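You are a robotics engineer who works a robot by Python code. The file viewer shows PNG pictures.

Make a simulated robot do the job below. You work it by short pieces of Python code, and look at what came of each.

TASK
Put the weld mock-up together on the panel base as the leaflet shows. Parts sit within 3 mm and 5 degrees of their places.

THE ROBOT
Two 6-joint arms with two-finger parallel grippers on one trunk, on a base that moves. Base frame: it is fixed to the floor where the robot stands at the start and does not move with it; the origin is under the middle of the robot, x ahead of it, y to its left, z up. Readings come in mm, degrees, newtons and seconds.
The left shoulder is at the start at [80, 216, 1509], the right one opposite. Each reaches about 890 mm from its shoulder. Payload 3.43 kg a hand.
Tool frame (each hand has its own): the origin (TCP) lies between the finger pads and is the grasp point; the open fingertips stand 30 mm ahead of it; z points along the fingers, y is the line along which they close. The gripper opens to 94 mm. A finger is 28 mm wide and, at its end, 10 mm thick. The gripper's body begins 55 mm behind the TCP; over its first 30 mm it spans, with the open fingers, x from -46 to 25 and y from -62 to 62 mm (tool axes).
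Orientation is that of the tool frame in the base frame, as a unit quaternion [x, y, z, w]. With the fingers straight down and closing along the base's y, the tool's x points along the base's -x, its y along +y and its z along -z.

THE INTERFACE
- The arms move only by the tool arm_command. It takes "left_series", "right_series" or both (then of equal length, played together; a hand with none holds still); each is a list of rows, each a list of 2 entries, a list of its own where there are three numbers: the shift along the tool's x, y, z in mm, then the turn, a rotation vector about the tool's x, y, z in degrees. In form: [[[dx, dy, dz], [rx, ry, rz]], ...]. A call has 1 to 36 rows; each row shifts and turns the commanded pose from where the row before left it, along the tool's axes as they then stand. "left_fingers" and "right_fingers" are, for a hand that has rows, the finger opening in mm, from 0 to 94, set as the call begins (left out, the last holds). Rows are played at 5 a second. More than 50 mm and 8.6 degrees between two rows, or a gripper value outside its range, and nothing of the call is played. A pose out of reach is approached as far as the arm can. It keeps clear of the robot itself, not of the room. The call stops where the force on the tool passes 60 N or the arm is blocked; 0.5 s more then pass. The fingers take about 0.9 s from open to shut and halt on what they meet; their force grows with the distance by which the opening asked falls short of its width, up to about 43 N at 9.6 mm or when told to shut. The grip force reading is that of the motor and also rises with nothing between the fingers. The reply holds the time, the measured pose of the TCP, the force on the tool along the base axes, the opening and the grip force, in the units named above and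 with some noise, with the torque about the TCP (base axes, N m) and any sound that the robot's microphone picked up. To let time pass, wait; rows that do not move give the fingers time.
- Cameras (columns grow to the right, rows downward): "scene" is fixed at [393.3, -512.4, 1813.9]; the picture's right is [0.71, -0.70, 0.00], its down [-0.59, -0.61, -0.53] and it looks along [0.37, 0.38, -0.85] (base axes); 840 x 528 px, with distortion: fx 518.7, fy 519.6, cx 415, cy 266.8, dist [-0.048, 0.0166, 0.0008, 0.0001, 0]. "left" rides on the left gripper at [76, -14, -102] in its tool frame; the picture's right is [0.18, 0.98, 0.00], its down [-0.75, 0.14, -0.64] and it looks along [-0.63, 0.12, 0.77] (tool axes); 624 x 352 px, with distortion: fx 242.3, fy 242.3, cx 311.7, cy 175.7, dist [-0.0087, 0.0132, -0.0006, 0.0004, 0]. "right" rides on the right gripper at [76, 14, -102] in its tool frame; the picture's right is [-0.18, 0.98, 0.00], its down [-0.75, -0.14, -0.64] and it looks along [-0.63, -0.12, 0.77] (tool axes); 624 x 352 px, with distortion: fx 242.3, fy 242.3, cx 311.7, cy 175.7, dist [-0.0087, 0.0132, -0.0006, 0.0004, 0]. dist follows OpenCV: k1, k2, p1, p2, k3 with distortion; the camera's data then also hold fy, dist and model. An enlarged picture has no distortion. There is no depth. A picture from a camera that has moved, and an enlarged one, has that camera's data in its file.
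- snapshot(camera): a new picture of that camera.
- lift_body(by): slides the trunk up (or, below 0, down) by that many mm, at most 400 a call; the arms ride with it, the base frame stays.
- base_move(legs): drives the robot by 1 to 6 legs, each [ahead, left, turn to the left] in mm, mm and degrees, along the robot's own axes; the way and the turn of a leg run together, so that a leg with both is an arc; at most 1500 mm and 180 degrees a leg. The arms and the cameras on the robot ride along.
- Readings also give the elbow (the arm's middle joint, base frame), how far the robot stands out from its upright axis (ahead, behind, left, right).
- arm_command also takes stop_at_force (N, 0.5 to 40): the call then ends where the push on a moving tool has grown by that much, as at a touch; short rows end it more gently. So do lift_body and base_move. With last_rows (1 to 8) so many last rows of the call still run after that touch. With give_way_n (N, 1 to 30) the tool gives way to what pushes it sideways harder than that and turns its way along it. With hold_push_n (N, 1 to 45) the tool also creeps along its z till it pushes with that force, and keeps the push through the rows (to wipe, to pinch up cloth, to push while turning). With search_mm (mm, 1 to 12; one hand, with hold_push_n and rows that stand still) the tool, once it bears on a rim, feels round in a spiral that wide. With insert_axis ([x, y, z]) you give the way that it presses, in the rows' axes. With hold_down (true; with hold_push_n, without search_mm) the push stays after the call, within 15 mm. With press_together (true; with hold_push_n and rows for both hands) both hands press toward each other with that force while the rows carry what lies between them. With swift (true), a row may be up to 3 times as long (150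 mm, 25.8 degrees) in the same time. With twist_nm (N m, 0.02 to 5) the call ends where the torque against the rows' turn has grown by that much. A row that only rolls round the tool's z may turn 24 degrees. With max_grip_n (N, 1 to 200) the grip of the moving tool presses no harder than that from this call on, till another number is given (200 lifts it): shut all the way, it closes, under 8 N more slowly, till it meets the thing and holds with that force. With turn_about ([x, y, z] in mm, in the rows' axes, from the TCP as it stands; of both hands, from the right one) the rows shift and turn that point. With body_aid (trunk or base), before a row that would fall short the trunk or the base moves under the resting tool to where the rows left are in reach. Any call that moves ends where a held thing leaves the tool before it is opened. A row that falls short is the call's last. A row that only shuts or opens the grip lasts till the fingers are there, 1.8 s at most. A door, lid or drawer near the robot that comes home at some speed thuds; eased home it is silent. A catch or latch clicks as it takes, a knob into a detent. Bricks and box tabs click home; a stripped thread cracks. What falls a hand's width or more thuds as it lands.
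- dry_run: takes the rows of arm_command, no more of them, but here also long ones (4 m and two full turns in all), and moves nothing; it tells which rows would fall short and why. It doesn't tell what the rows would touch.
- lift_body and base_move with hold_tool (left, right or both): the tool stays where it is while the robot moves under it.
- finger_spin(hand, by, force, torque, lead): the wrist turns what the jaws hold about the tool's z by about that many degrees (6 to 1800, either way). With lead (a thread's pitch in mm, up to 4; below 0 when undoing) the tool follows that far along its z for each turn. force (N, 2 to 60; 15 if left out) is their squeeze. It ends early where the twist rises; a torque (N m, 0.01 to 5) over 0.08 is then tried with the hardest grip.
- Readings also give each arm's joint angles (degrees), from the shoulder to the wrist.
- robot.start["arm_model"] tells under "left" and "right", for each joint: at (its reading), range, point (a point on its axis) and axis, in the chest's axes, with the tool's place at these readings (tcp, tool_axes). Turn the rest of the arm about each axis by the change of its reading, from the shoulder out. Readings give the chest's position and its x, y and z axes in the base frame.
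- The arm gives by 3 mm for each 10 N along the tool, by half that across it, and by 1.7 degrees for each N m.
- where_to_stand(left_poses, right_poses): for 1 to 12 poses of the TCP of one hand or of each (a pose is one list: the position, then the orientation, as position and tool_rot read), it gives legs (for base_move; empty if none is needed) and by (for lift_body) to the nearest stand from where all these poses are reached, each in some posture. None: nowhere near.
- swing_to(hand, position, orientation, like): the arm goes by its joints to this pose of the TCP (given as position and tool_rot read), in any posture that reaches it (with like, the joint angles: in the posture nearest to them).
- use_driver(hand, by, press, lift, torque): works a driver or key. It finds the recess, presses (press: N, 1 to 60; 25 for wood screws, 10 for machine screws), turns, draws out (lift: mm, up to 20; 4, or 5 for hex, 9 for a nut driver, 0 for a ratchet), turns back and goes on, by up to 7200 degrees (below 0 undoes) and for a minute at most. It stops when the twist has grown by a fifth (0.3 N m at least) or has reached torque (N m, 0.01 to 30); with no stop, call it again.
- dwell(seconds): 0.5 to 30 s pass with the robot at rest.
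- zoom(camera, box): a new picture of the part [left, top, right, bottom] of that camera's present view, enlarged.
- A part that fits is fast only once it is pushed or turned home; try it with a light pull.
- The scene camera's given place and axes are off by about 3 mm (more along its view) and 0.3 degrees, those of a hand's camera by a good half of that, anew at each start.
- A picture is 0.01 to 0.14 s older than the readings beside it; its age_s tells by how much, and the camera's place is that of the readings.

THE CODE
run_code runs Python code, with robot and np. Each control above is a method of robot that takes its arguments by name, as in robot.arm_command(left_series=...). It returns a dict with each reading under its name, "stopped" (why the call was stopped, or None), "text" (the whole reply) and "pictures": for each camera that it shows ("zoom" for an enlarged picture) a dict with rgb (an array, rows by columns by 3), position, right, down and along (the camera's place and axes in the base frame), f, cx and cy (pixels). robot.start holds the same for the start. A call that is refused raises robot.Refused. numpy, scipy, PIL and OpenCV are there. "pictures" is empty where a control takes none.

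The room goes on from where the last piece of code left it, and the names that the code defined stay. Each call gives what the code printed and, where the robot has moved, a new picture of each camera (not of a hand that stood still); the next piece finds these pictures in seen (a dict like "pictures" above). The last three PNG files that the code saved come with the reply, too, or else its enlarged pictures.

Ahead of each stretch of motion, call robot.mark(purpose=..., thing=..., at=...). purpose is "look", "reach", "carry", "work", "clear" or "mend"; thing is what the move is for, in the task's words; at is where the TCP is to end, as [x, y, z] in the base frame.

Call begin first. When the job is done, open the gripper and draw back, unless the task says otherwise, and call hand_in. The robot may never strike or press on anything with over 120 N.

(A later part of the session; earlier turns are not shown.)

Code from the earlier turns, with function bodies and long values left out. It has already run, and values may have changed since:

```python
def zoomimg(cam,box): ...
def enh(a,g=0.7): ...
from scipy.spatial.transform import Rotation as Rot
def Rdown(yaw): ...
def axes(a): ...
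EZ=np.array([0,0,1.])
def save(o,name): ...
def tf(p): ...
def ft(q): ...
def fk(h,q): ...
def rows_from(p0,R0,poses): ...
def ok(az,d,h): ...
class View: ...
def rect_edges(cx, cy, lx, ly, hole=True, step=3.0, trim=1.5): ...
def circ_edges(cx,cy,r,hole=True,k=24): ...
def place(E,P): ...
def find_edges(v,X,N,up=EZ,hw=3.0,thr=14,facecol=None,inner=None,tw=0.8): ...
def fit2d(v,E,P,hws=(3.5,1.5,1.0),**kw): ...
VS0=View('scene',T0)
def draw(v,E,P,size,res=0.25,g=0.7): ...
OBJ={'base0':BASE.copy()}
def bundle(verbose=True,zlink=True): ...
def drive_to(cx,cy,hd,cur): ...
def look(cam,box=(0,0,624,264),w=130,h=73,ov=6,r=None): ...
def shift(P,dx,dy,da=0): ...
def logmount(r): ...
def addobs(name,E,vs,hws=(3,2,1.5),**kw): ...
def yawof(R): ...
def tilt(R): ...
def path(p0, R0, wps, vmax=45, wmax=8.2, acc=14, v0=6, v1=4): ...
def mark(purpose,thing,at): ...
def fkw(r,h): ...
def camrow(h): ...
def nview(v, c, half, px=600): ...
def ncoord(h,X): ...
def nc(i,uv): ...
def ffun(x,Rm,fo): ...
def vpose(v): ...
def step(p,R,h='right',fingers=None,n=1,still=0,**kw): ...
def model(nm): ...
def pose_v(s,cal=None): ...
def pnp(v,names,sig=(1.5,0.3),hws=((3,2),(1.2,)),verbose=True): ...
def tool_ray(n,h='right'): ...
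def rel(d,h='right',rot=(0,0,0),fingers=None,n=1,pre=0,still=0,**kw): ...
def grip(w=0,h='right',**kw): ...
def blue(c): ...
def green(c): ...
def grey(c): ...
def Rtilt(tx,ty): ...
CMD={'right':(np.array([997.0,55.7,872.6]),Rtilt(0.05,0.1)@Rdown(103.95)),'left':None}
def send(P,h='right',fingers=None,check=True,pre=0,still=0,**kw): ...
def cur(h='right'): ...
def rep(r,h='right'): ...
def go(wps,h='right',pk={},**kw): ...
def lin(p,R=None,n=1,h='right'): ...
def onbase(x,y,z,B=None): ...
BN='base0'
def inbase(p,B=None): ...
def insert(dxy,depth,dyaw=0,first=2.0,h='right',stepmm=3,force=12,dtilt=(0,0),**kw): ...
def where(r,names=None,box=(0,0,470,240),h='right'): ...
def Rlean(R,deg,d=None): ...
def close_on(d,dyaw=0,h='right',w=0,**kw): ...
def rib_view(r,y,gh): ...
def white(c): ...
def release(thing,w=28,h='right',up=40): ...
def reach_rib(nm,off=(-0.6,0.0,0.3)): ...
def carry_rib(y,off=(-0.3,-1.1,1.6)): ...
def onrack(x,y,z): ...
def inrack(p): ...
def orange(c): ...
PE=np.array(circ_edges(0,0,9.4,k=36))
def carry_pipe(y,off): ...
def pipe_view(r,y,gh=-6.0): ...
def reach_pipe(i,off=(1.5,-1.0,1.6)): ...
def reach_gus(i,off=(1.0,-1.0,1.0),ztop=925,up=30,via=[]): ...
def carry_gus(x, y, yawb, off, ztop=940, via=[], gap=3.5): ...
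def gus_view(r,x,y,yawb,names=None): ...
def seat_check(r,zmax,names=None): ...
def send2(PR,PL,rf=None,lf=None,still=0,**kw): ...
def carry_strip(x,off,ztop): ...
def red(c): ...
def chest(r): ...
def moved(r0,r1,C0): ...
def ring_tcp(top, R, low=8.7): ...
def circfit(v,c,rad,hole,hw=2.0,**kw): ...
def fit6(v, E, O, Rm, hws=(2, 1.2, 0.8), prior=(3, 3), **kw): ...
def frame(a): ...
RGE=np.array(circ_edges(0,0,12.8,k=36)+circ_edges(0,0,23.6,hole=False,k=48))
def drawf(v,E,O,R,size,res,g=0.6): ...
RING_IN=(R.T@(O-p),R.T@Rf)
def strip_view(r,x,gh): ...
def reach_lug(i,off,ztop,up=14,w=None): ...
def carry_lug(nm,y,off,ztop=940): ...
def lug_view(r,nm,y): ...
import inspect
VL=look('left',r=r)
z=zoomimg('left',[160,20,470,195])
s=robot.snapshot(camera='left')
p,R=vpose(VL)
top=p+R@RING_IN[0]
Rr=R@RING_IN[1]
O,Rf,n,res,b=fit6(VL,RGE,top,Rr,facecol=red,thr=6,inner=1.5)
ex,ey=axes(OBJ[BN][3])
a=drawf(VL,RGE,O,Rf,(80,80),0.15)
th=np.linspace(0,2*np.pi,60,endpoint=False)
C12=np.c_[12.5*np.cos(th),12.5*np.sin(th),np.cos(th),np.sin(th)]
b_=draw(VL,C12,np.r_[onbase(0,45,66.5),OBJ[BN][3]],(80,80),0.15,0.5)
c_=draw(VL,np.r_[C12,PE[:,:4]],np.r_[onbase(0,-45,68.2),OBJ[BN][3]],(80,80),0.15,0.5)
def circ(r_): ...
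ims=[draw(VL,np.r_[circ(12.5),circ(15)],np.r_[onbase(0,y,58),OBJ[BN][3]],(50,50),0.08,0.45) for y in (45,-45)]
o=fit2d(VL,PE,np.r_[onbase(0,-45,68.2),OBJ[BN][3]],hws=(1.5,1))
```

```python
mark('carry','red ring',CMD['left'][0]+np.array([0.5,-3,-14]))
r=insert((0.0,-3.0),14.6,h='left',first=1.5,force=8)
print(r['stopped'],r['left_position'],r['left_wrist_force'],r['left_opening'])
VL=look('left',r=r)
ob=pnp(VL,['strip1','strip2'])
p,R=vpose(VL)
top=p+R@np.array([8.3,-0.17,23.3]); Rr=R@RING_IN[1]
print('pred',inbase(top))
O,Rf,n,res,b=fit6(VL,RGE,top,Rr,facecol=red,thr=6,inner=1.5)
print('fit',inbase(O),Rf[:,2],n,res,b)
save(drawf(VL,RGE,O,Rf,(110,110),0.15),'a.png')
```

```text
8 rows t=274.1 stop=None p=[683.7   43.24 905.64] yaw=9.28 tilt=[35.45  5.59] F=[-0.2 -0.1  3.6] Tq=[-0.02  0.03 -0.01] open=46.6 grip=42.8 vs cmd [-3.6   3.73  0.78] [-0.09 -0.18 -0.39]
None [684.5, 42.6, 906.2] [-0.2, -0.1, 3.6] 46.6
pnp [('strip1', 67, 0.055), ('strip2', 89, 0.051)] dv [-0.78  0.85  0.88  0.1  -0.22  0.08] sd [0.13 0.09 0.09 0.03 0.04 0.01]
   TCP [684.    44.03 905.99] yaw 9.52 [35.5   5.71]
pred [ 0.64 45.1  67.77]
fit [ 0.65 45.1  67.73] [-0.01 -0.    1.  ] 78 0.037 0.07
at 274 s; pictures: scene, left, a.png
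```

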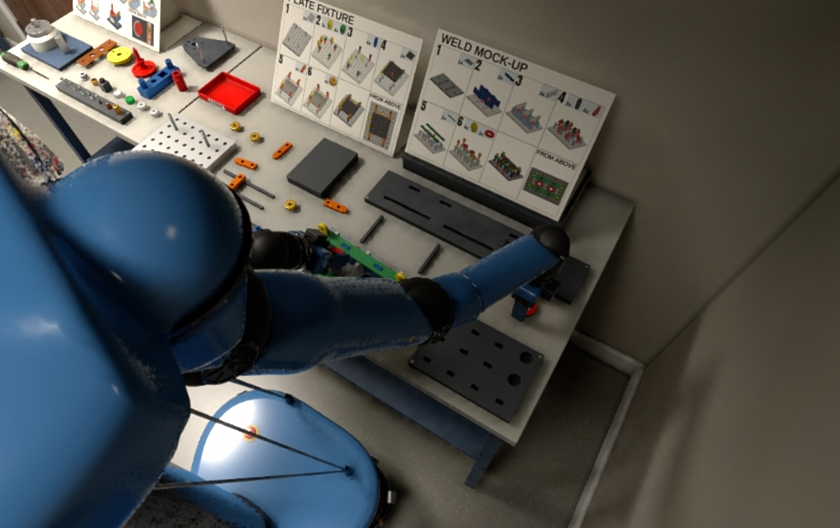

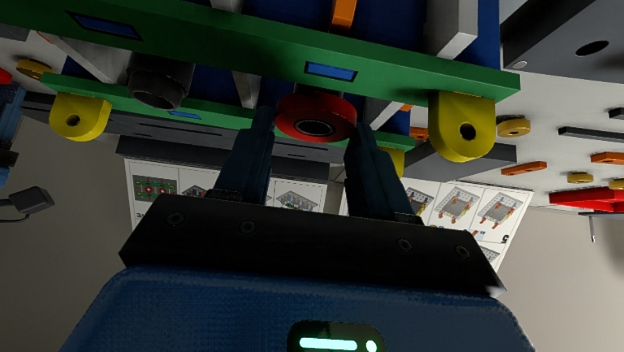

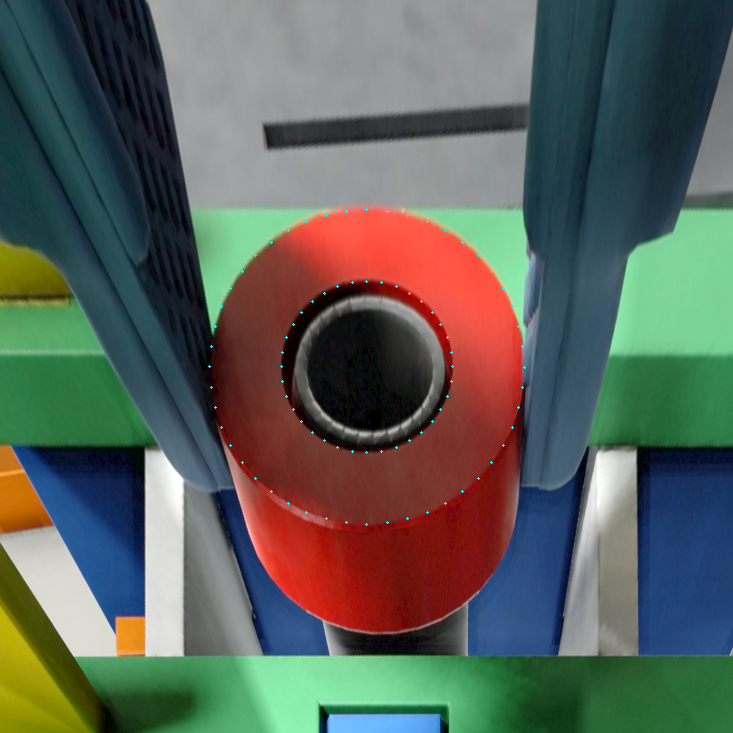

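```python
VR=look('right',r=r)
ob=pnp(VR,['ring1'])
p,R=vpose(VR)
print('ring in tool',R.T@(OBJ['ring1'][:3]-p), 'cmd',CMD['right'][0], OBJ['ring1'])
save(draw(VR,RGE,OBJ['ring1'],(130,130),0.2),'a.png')
print(CMD['left'][0], tf(CMD['left'][0]))
```

```text
pnp [('ring1', 60, 0.037)] dv [-0.4   0.87 -0.66  0.19  0.03 -0.01] sd [0.6  0.58 0.24 0.21 0.24 0.27]
   TCP [ 933.09 -303.31  837.8 ] yaw -80.31 [-0.17 -0.29]
ring in tool [ 0.44  0.77 25.79] cmd [ 934.49 -302.88  837.5 ] [ 933.69 -302.88  812.      0.  ]
[687.31  39.51 904.87] [ 676.89 -125.58  904.87]
at 274 s; pictures: a.png
```

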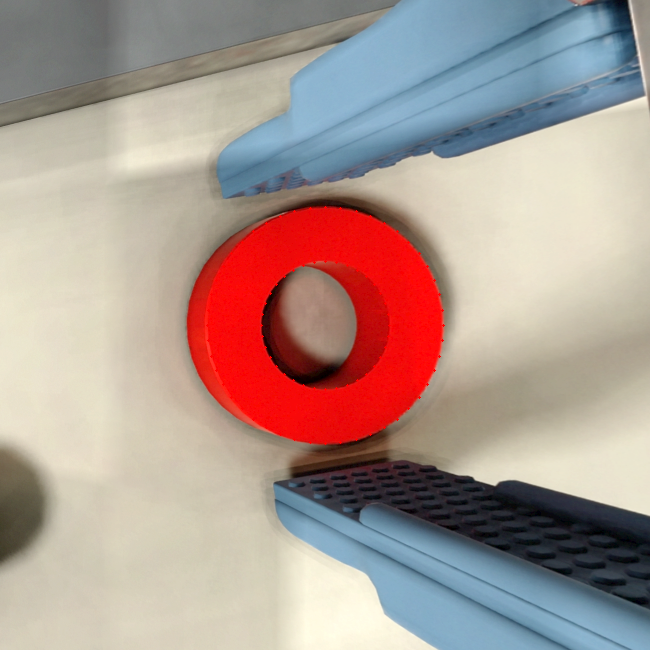

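```python
pL,RL=CMD['left']
endL=onbase(-50,260,180)
P=path(pL,RL,[(pL+np.array([0,0,60])-ex*12,RL,35),(endL,RL)])
tx=robot.dry_run(left_series=rows_from(pL,RL,P))['text']; print(len(P),tx[:200])
assert 'every row is in reach' in tx
mark('clear','red ring',endL)
r=send([],'left',fingers=60,still=1,check=False)
assert r['left_opening']>56
r=send(P,'left')
assert not r['stopped']
d=R@np.array([0.44,0.77,0])-np.array([0,0,3.8])
mark('reach','red ring',CMD['right'][0]+d)
r=close_on(d,0,'right')
VR=look('right',r=r)
p,R=vpose(VR)
top=p+R@np.array([0,0,22.]); 
Rr=np.c_[ex,ey,EZ]
O,Rf,n,res,b=fit6(VR,RGE,top,Rr,facecol=red,thr=6,inner=1.5)
print('ring in tool',R.T@(O-p),R.T@Rf[:,2],n,res,b)
save(drawf(VR,RGE,O,Rf,(110,110),0.2),'a.png')
```

```text
10 every row is in reach
1 rows t=275.1 stop=None p=[683.2   43.05 903.32] yaw=9.37 tilt=[35.4   5.62] F=[-0.4 -0.4 -0.2] Tq=[-0.03 -0.02  0.01] open=60.6 grip=0.0 vs cmd [-4.11  3.55 -1.55] [-0.12 -0.13 -0.3 ]
10 rows t=277.6 stop=None p=[604.1  250.99 995.56] yaw=9.36 tilt=[35.46  5.62] F=[ 0.1 -0.5  0.3] Tq=[-0.02 -0.01  0.01] open=60.6 grip=0.0 vs cmd [-1.99  2.55  0.69] [-0.12 -0.2  -0.31]
6 rows t=278.9 stop=None p=[ 935.04 -301.59  833.27] yaw=-80.10 tilt=[0.06 0.24] F=[1.  1.2 0.3] Tq=[0.   0.01 0.03] open=46.1 grip=43.2 vs cmd [-0.14  0.73 -0.43] [ 0.24 -0.06  0.23]
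ring in tool [ 0.1  -0.   22.55] [-0.   -0.01 -1.  ] 80 0.021 0.04
at 279 s; pictures: scene, right, left, a.png
```

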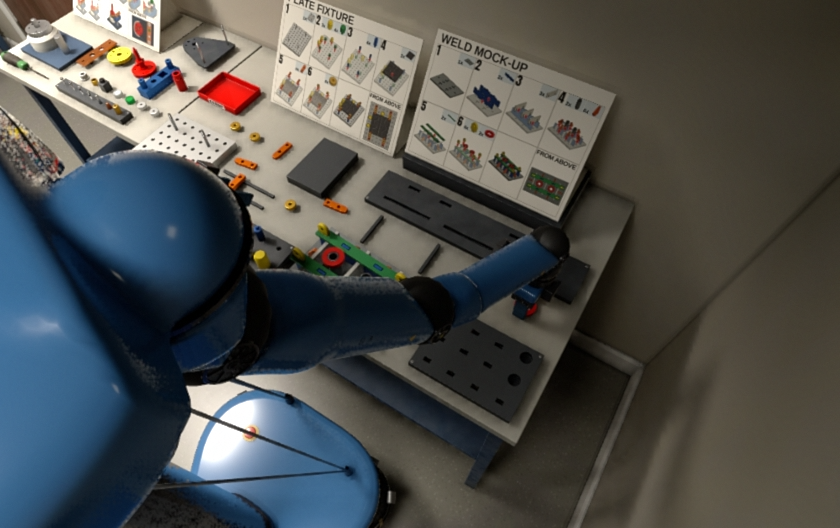

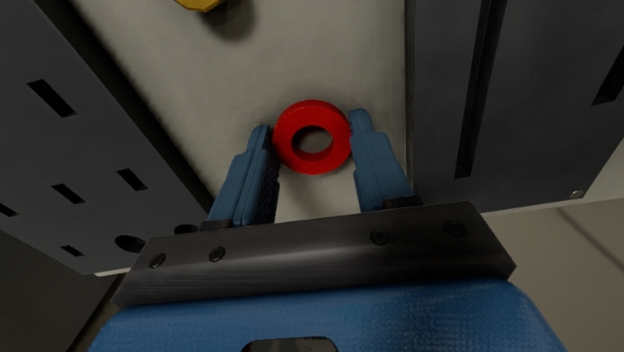

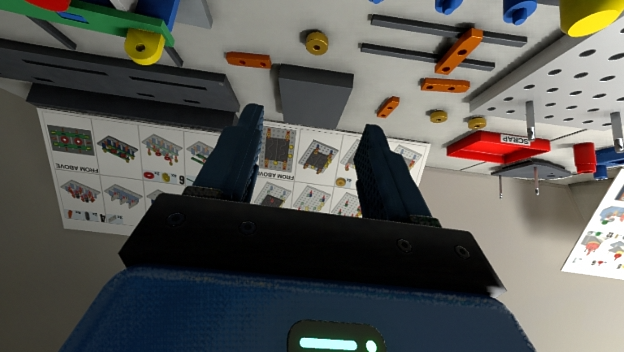

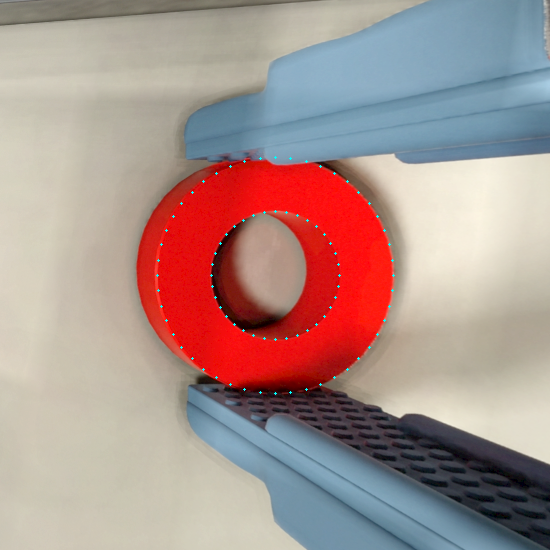

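```python
p0,R0=CMD['right']
hov=onbase(0,-44.8,68.2+4+32.35)+np.array([1,0,-0.8])
Rg=Rdown(OBJ[BN][3]-90)
wps=[(np.r_[p0[:2],915],None,60),(np.r_[(0.45*p0+0.55*hov)[:2],948],None,60),(np.r_[hov[:2],948],Rg,22),(hov,Rg)]
P=path(p0,R0,wps)
for q,_ in P: print(inbase(q).round(0),end=' ')
tx=robot.dry_run(right_series=rows_from(p0,R0,P))['text']; print(len(P),tx[:300])
assert 'every row is in reach' in tx
mark('carry','red ring',hov-EZ*14)
r=send(P,'right')
VR=look('right',r=r)
ob=pnp(VR,['strip1','strip2'])
p,R=vpose(VR)
top=p+R@np.array([0.1,0,22.55])
O,Rf,n,res,b=fit6(VR,RGE,top,Rr,facecol=red,thr=6,inner=1.5)
print('ring',inbase(O),Rf[:,2],'bottom',inbase(O-9.8*Rf[:,2]),'in tool',R.T@(O-p),n,res,b)
save(np.hstack([drawf(VR,RGE,O,Rf,(90,90),0.15),draw(VR,np.r_[circ(12.5),circ(14.7)],np.r_[onbase(0,-45,57.8),OBJ[BN][3]],(60,60),0.1,0.45)]),'a.png')
```

```text
[ 182. -338.   32.] [ 181. -337.   58.] [ 173. -324.   89.] [ 156. -296.  108.] [ 133. -259.  116.] [ 110. -222.  124.] [  87. -184.  130.] [  64. -147.  133.] [  41. -109.  133.] [ 20. -75. 133.] [  6. -53. 131.] [  1. -45. 114.] [  1. -45. 104.] 13 every row is in reach
13 rows t=282.0 stop=None p=[707.04 -44.26 920.35] yaw=-80.27 tilt=[0.01 0.09] F=[0.6 0.7 0.8] Tq=[ 0.03  0.02 -0.01] open=46.1 grip=43.0 vs cmd [-0.53 -0.63  1.72] [ 0.09 -0.01  0.07]
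pnp [('strip1', 51, 0.066), ('strip2', 50, 0.042)] dv [ 1.09 -1.33  0.42  0.07 -0.07  0.31] sd [0.5  0.26 0.14 0.08 0.14 0.1 ]
   TCP [707.21 -43.92 919.32] yaw -80.06 [-0.12 -0.04]
ring [  0.51 -45.17  81.76] [-0.01 -0.    1.  ] bottom [  0.56 -45.15  71.96] in tool [ 0.03 -0.02 22.69] 78 0.017 0.04
at 282 s; pictures: scene, right, a.png
```

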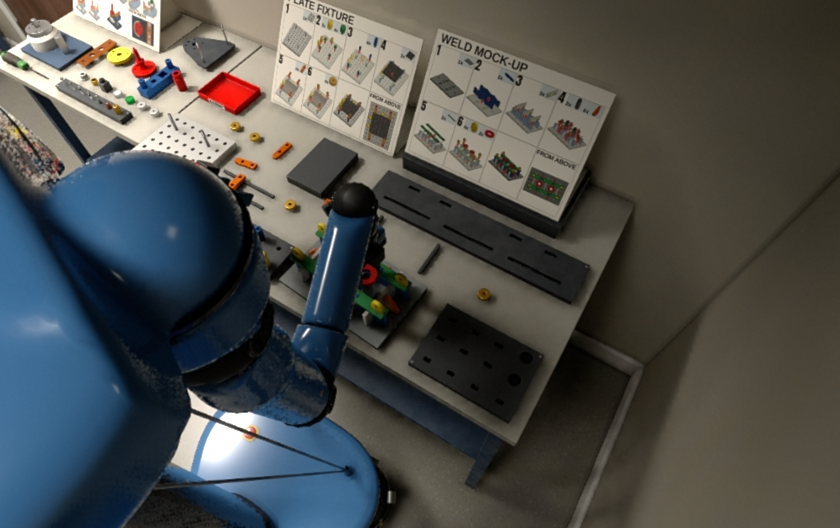

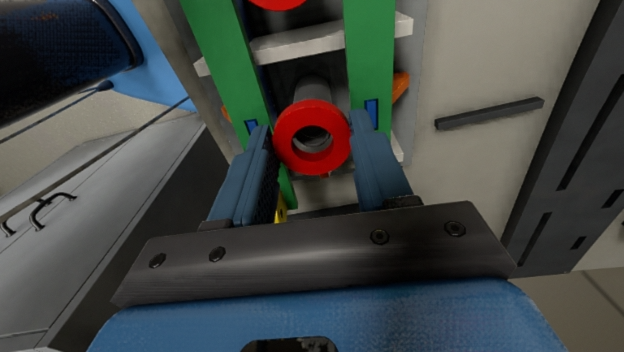

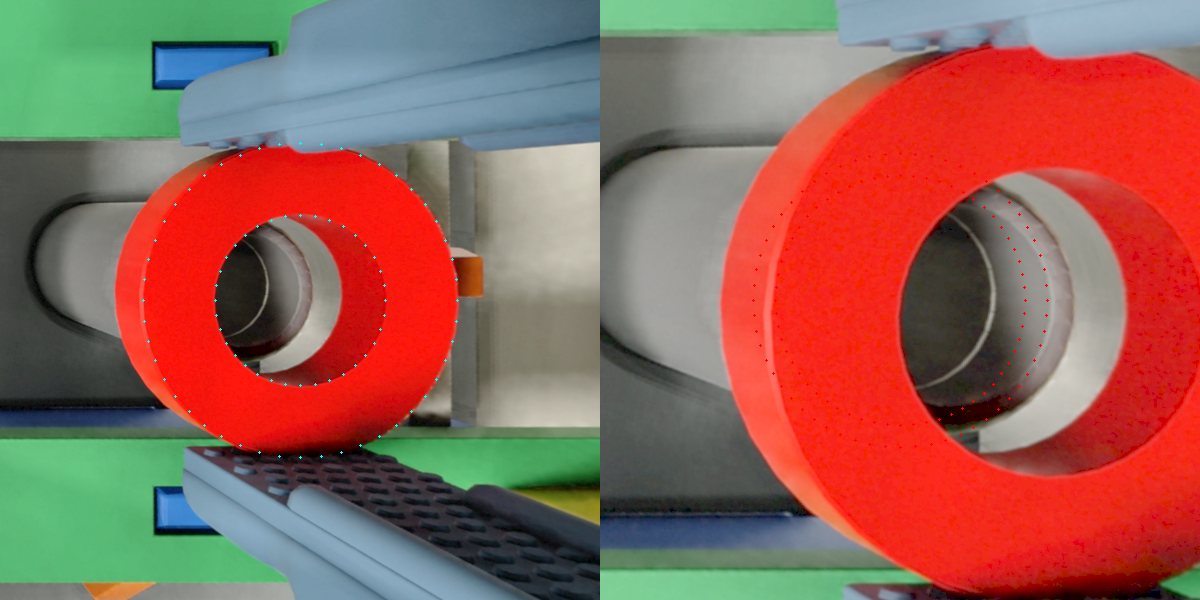

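```python
Pp=np.r_[onbase(0,-45,68.2),OBJ[BN][3]]
save(draw(VR,np.r_[circ(9.4),circ(11.2)],Pp,(44,44),0.05,0.5),'a.png')
```

```text
at 282 s; pictures: a.png
```

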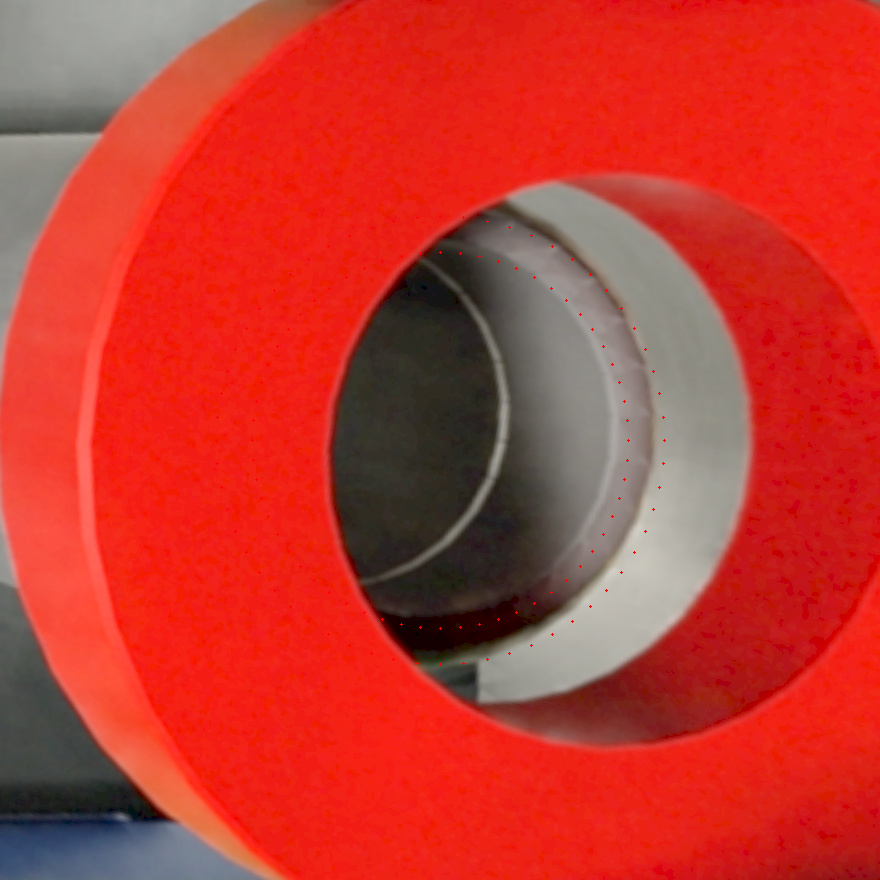

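```python
r=insert((0.0,0.6),15.0,h='right',first=2.5,force=8)
VR=look('right',r=r)
ob=pnp(VR,['strip1','strip2'])
p,R=vpose(VR)
top=p+R@np.array([0.05,0,22.65])
O,Rf,n,res,b=fit6(VR,RGE,top,Rr,facecol=red,thr=6,inner=1.5)
print('ring',inbase(O),Rf[:,2],'in tool',R.T@(O-p),n,res,b)
save(drawf(VR,RGE,O,Rf,(110,110),0.15),'a.png')
```

```text
8 rows t=283.7 stop=None p=[706.91 -42.85 905.87] yaw=-80.21 tilt=[-0.02  0.04] F=[-0.9 -0.2  3.1] Tq=[-0.04  0.05  0.02] open=46.1 grip=42.5 vs cmd [-0.56  0.19  2.24] [0.04 0.02 0.12]
pnp [('strip1', 37, 0.083), ('strip2', 41, 0.072)] dv [ 0.46 -0.89  0.05  0.08 -0.    0.13] sd [0.55 0.42 0.15 0.15 0.17 0.14]
   TCP [706.89 -43.11 905.34] yaw -80.14 [-0.11 -0.16]
ring [  0.32 -44.36  67.78] [-0.  0.  1.] in tool [ 0.03 -0.02 22.68] 77 0.017 0.04
at 284 s; pictures: scene, right, a.png
```

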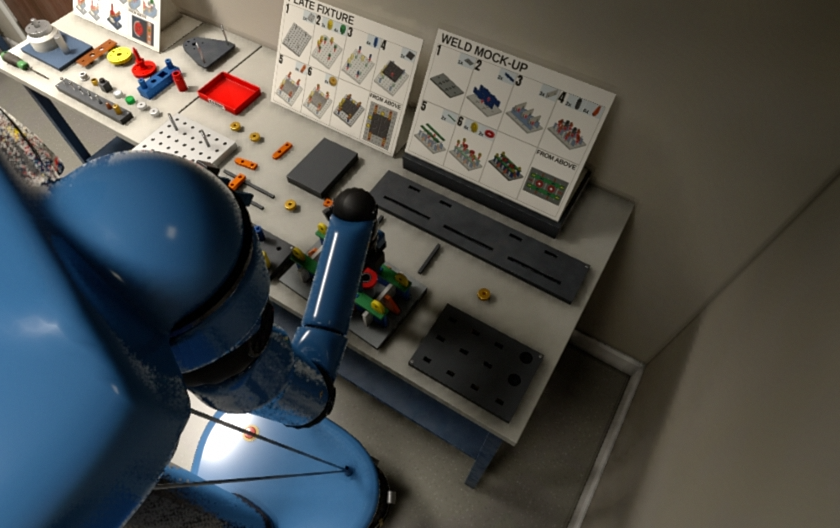

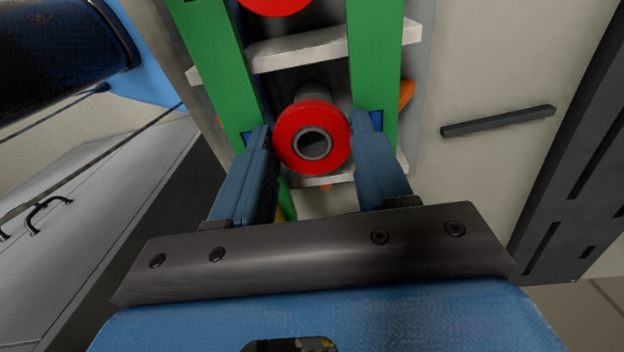

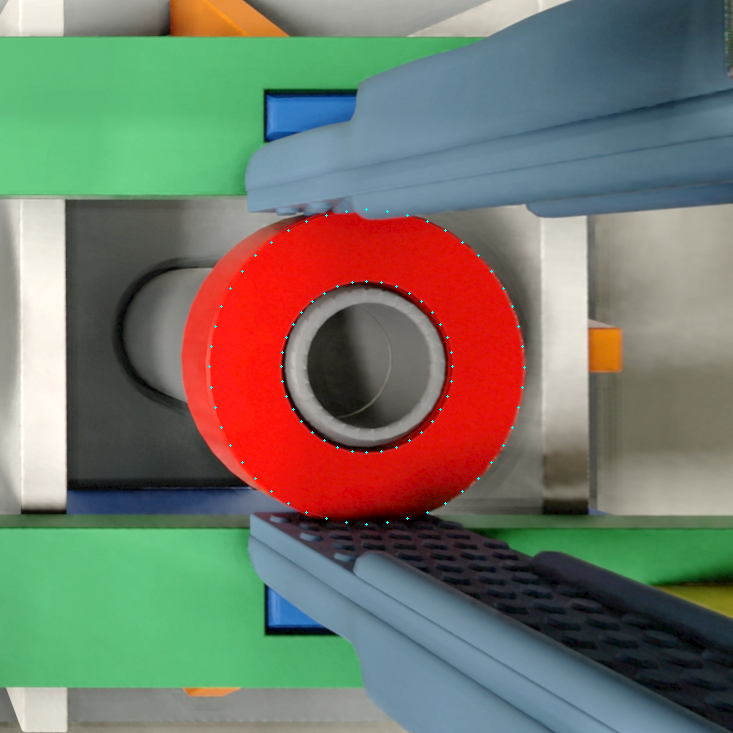

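```python
p0,R0=CMD['right']
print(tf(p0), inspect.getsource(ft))
end=onbase(-80,-320,150)
ok=False
for lean in (0,10,20):
    Re=Rot.from_rotvec(-ey*lean,degrees=True).as_matrix()@R0
    P=path(p0,R0,[(np.r_[p0[:2],955],R0,20),(end,Re)])
    tx=robot.dry_run(right_series=rows_from(p0,R0,P))['text']; print(lean,len(P),tx[:300])
    if 'every row is in reach' in tx: ok=True; break
assert ok
for q,_ in P: print(inbase(q).round(0),end=' ')
mark('clear','red ring',end)
r=send([],'right',fingers=58,still=1,check=False)
assert r['right_opening']>54
r=send(P,'right')
z=zoomimg('scene',[275,215,440,350])
save(z['rgb'],'a.png')
z=zoomimg('scene',[400,110,600,235])
save(z['rgb'],'b.png')
```

```text
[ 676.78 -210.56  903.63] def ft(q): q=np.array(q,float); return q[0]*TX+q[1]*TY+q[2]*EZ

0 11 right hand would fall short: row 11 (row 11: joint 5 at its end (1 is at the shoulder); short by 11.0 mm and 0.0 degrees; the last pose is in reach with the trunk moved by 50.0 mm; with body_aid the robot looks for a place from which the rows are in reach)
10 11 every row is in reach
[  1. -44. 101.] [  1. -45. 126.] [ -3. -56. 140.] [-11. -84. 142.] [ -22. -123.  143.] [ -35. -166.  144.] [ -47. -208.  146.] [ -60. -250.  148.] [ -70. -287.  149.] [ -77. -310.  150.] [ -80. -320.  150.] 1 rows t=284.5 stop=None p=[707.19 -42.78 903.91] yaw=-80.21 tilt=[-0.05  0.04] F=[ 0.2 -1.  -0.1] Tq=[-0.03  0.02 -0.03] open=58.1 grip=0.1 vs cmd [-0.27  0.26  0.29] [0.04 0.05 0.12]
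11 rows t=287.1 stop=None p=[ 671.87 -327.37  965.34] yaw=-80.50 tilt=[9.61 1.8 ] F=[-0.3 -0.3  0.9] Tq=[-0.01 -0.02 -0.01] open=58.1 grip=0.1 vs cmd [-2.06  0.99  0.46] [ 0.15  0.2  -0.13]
at 287 s; pictures: scene, right, a.png, b.png
```

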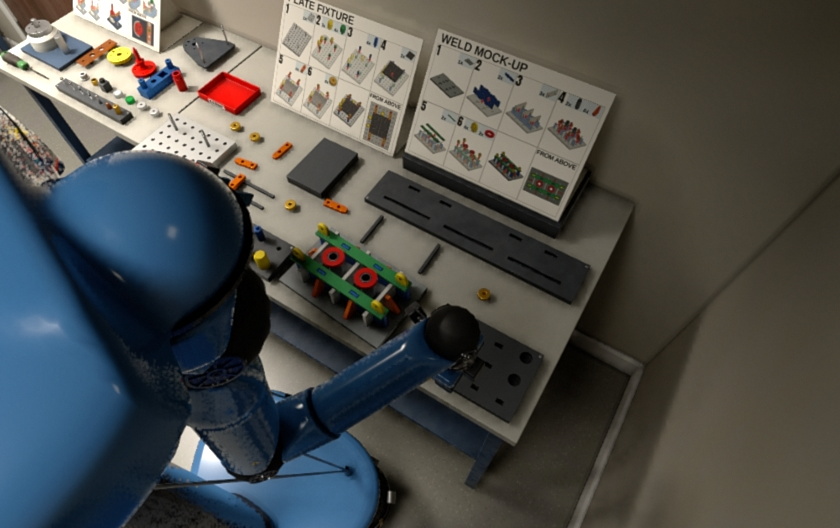

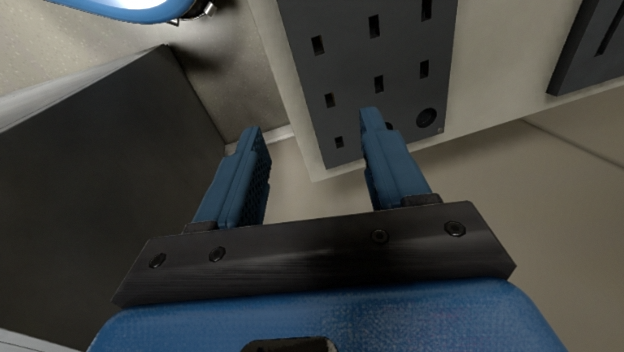

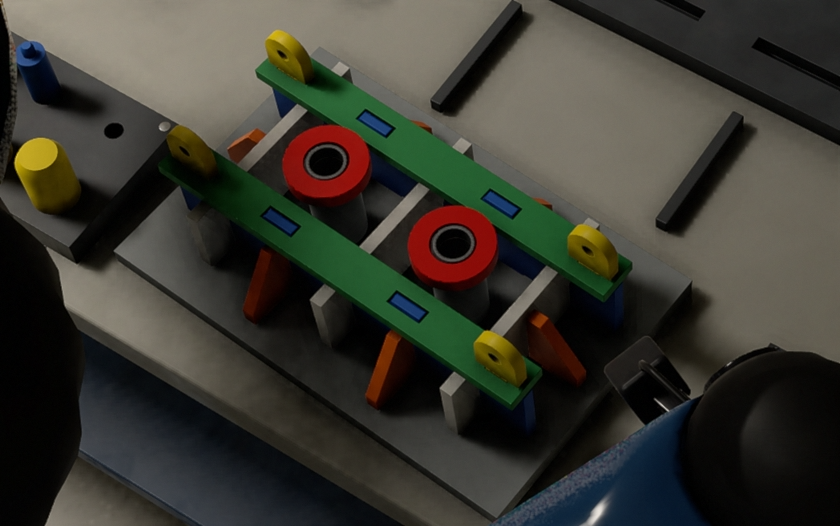

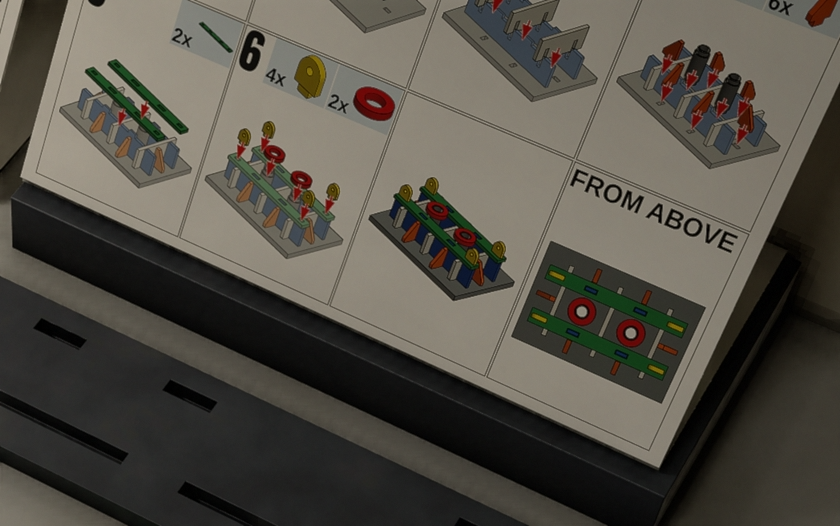

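```python
VS=look('scene',box=(270,210,440,355),w=100,h=63,r=r); VS.dv=VS0.dv.copy()
for nm in ['strip1','strip2',BN]:
    E,kw=model(nm); o=fit2d(VS,E,OBJ[nm],hws=(2.5,1.5),**kw)
    if o: print(nm,'shift',(o['P']-OBJ[nm]).round(2),o['n'],round(float(o['mad']),2))
for y in (45,-45):
    O,Rf,n,res,b=fit6(VS,RGE,onbase(0,y,67.8),Rr,facecol=red,thr=6,inner=1.5,prior=(1.5,1))
    print('ring',inbase(O).round(1),Rf[:,2].round(3),n,res)
zs=[zoomimg('scene',b)['rgb'] for b in ([285,218,365,268],[350,265,430,315])]
save(np.vstack([enh(z,0.7) for z in zs]),'a.png')
now=robot.snapshot(camera='scene')['pictures']['scene']['rgb']; st=robot.start['pictures']['scene']['rgb']
save(np.vstack([st,now]),'b.png')
```

```text
strip1 shift [ 0.18 -0.24  0.   -0.15] 110 0.02
strip2 shift [-0.15  0.33  0.   -0.15] 102 0.02
base0 shift [-0.01 -0.09  0.   -0.02] 131 0.04
ring [-2.1 42.2 73.7] [-0.01  0.01  1.  ] 84 0.062
ring [ -3.  -47.5  75.5] [-0.01  0.01  1.  ] 84 0.053
at 287 s; pictures: a.png, b.png
```

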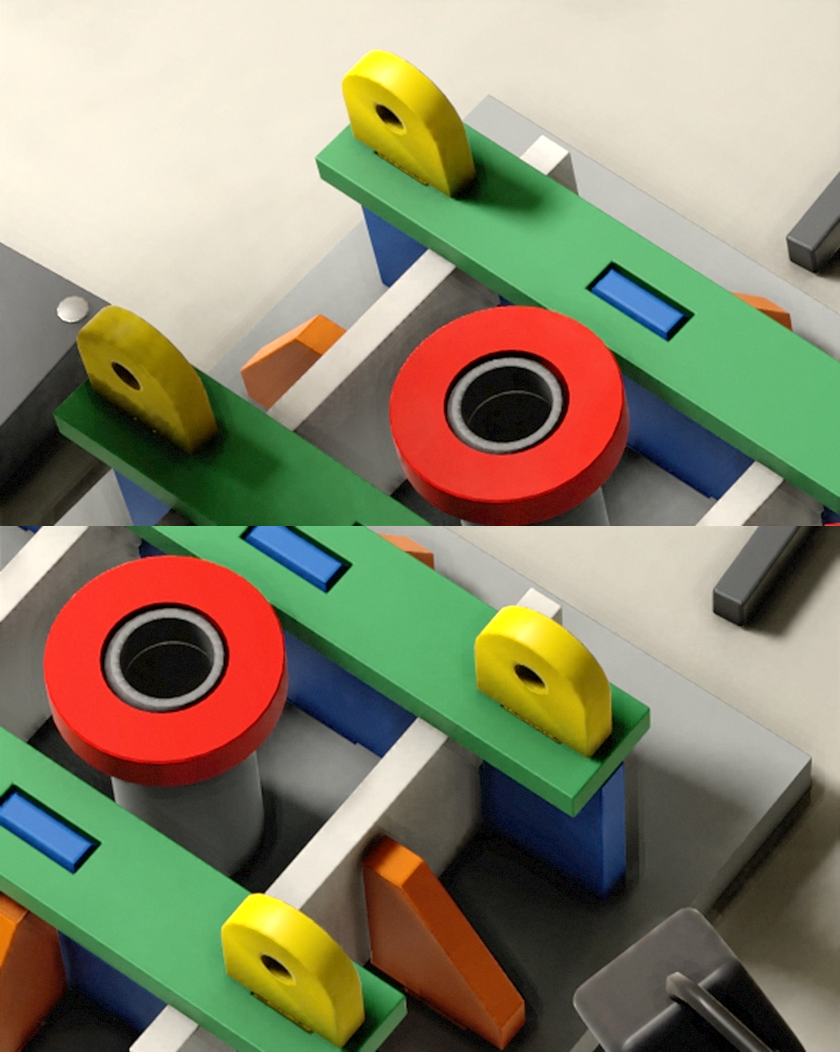

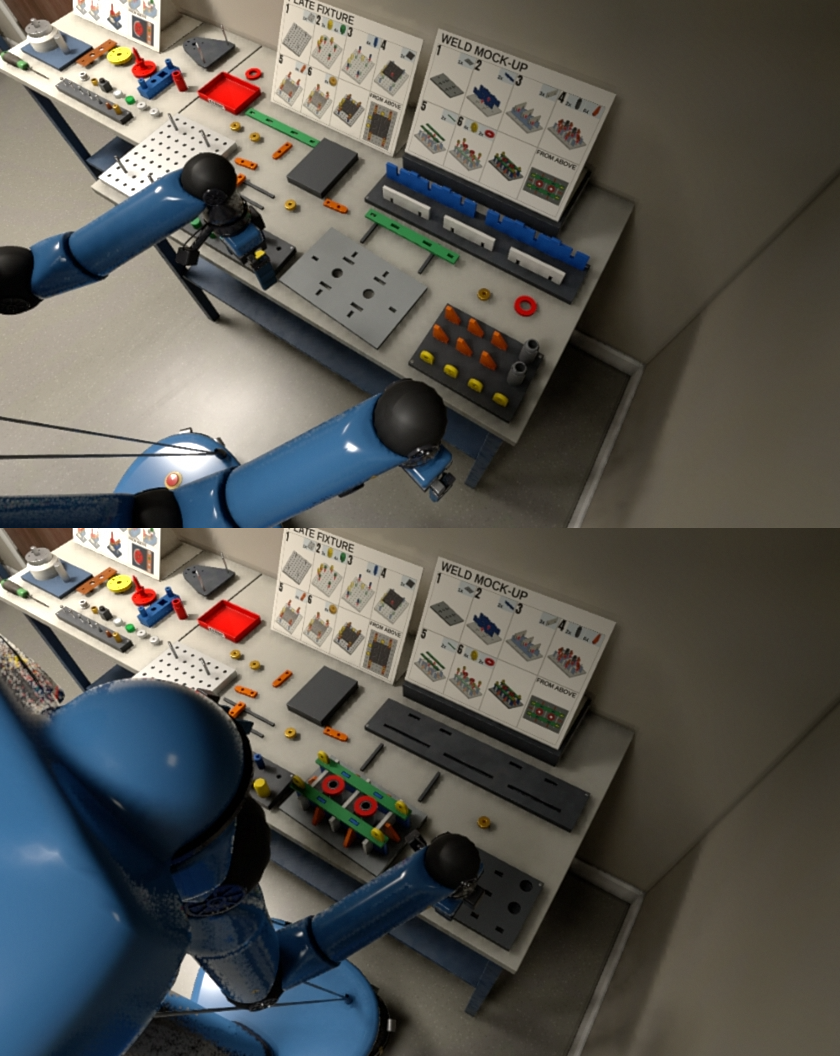

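```python
cp,_=VS.pose()
for y in (45,-45):
    O,Rf,n,res,b=fit6(VS,RGE,onbase(0,y,67.8),Rr,facecol=red,thr=6,inner=1.5,prior=(1.5,1))
    zt=onbase(0,y,67.8)[2]; Q=cp+(O-cp)*(zt-cp[2])/(O[2]-cp[2])
    o=fit2d(VS,PE,np.r_[onbase(0,y,68.2),OBJ[BN][3]],hws=(1.5,1))
    print('ring centre at seated height',inbase(Q).round(2),'pipe bore at its top',inbase(o['P'][:3]).round(2))
save(np.hstack([draw(VS,np.r_[RGE[:,:4],circ(9.4)],np.r_[onbase(0,y,67.8),OBJ[BN][3]],(64,64),0.12) for y in (45,-45)]),'a.png')
```

```text
ring centre at seated height [ 0.33 45.33 67.8 ] pipe bore at its top [-0.13 44.69 68.2 ]
ring centre at seated height [  0.25 -44.07  67.8 ] pipe bore at its top [  0.32 -44.76  68.2 ]
at 287 s; pictures: a.png
```

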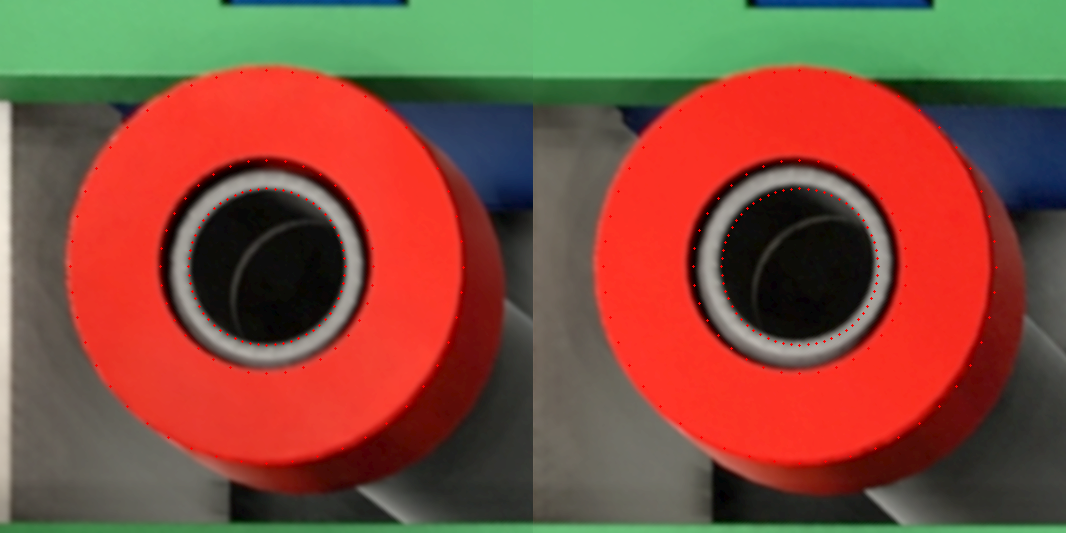

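Request:
hand_in()

```text
Handed in.
```

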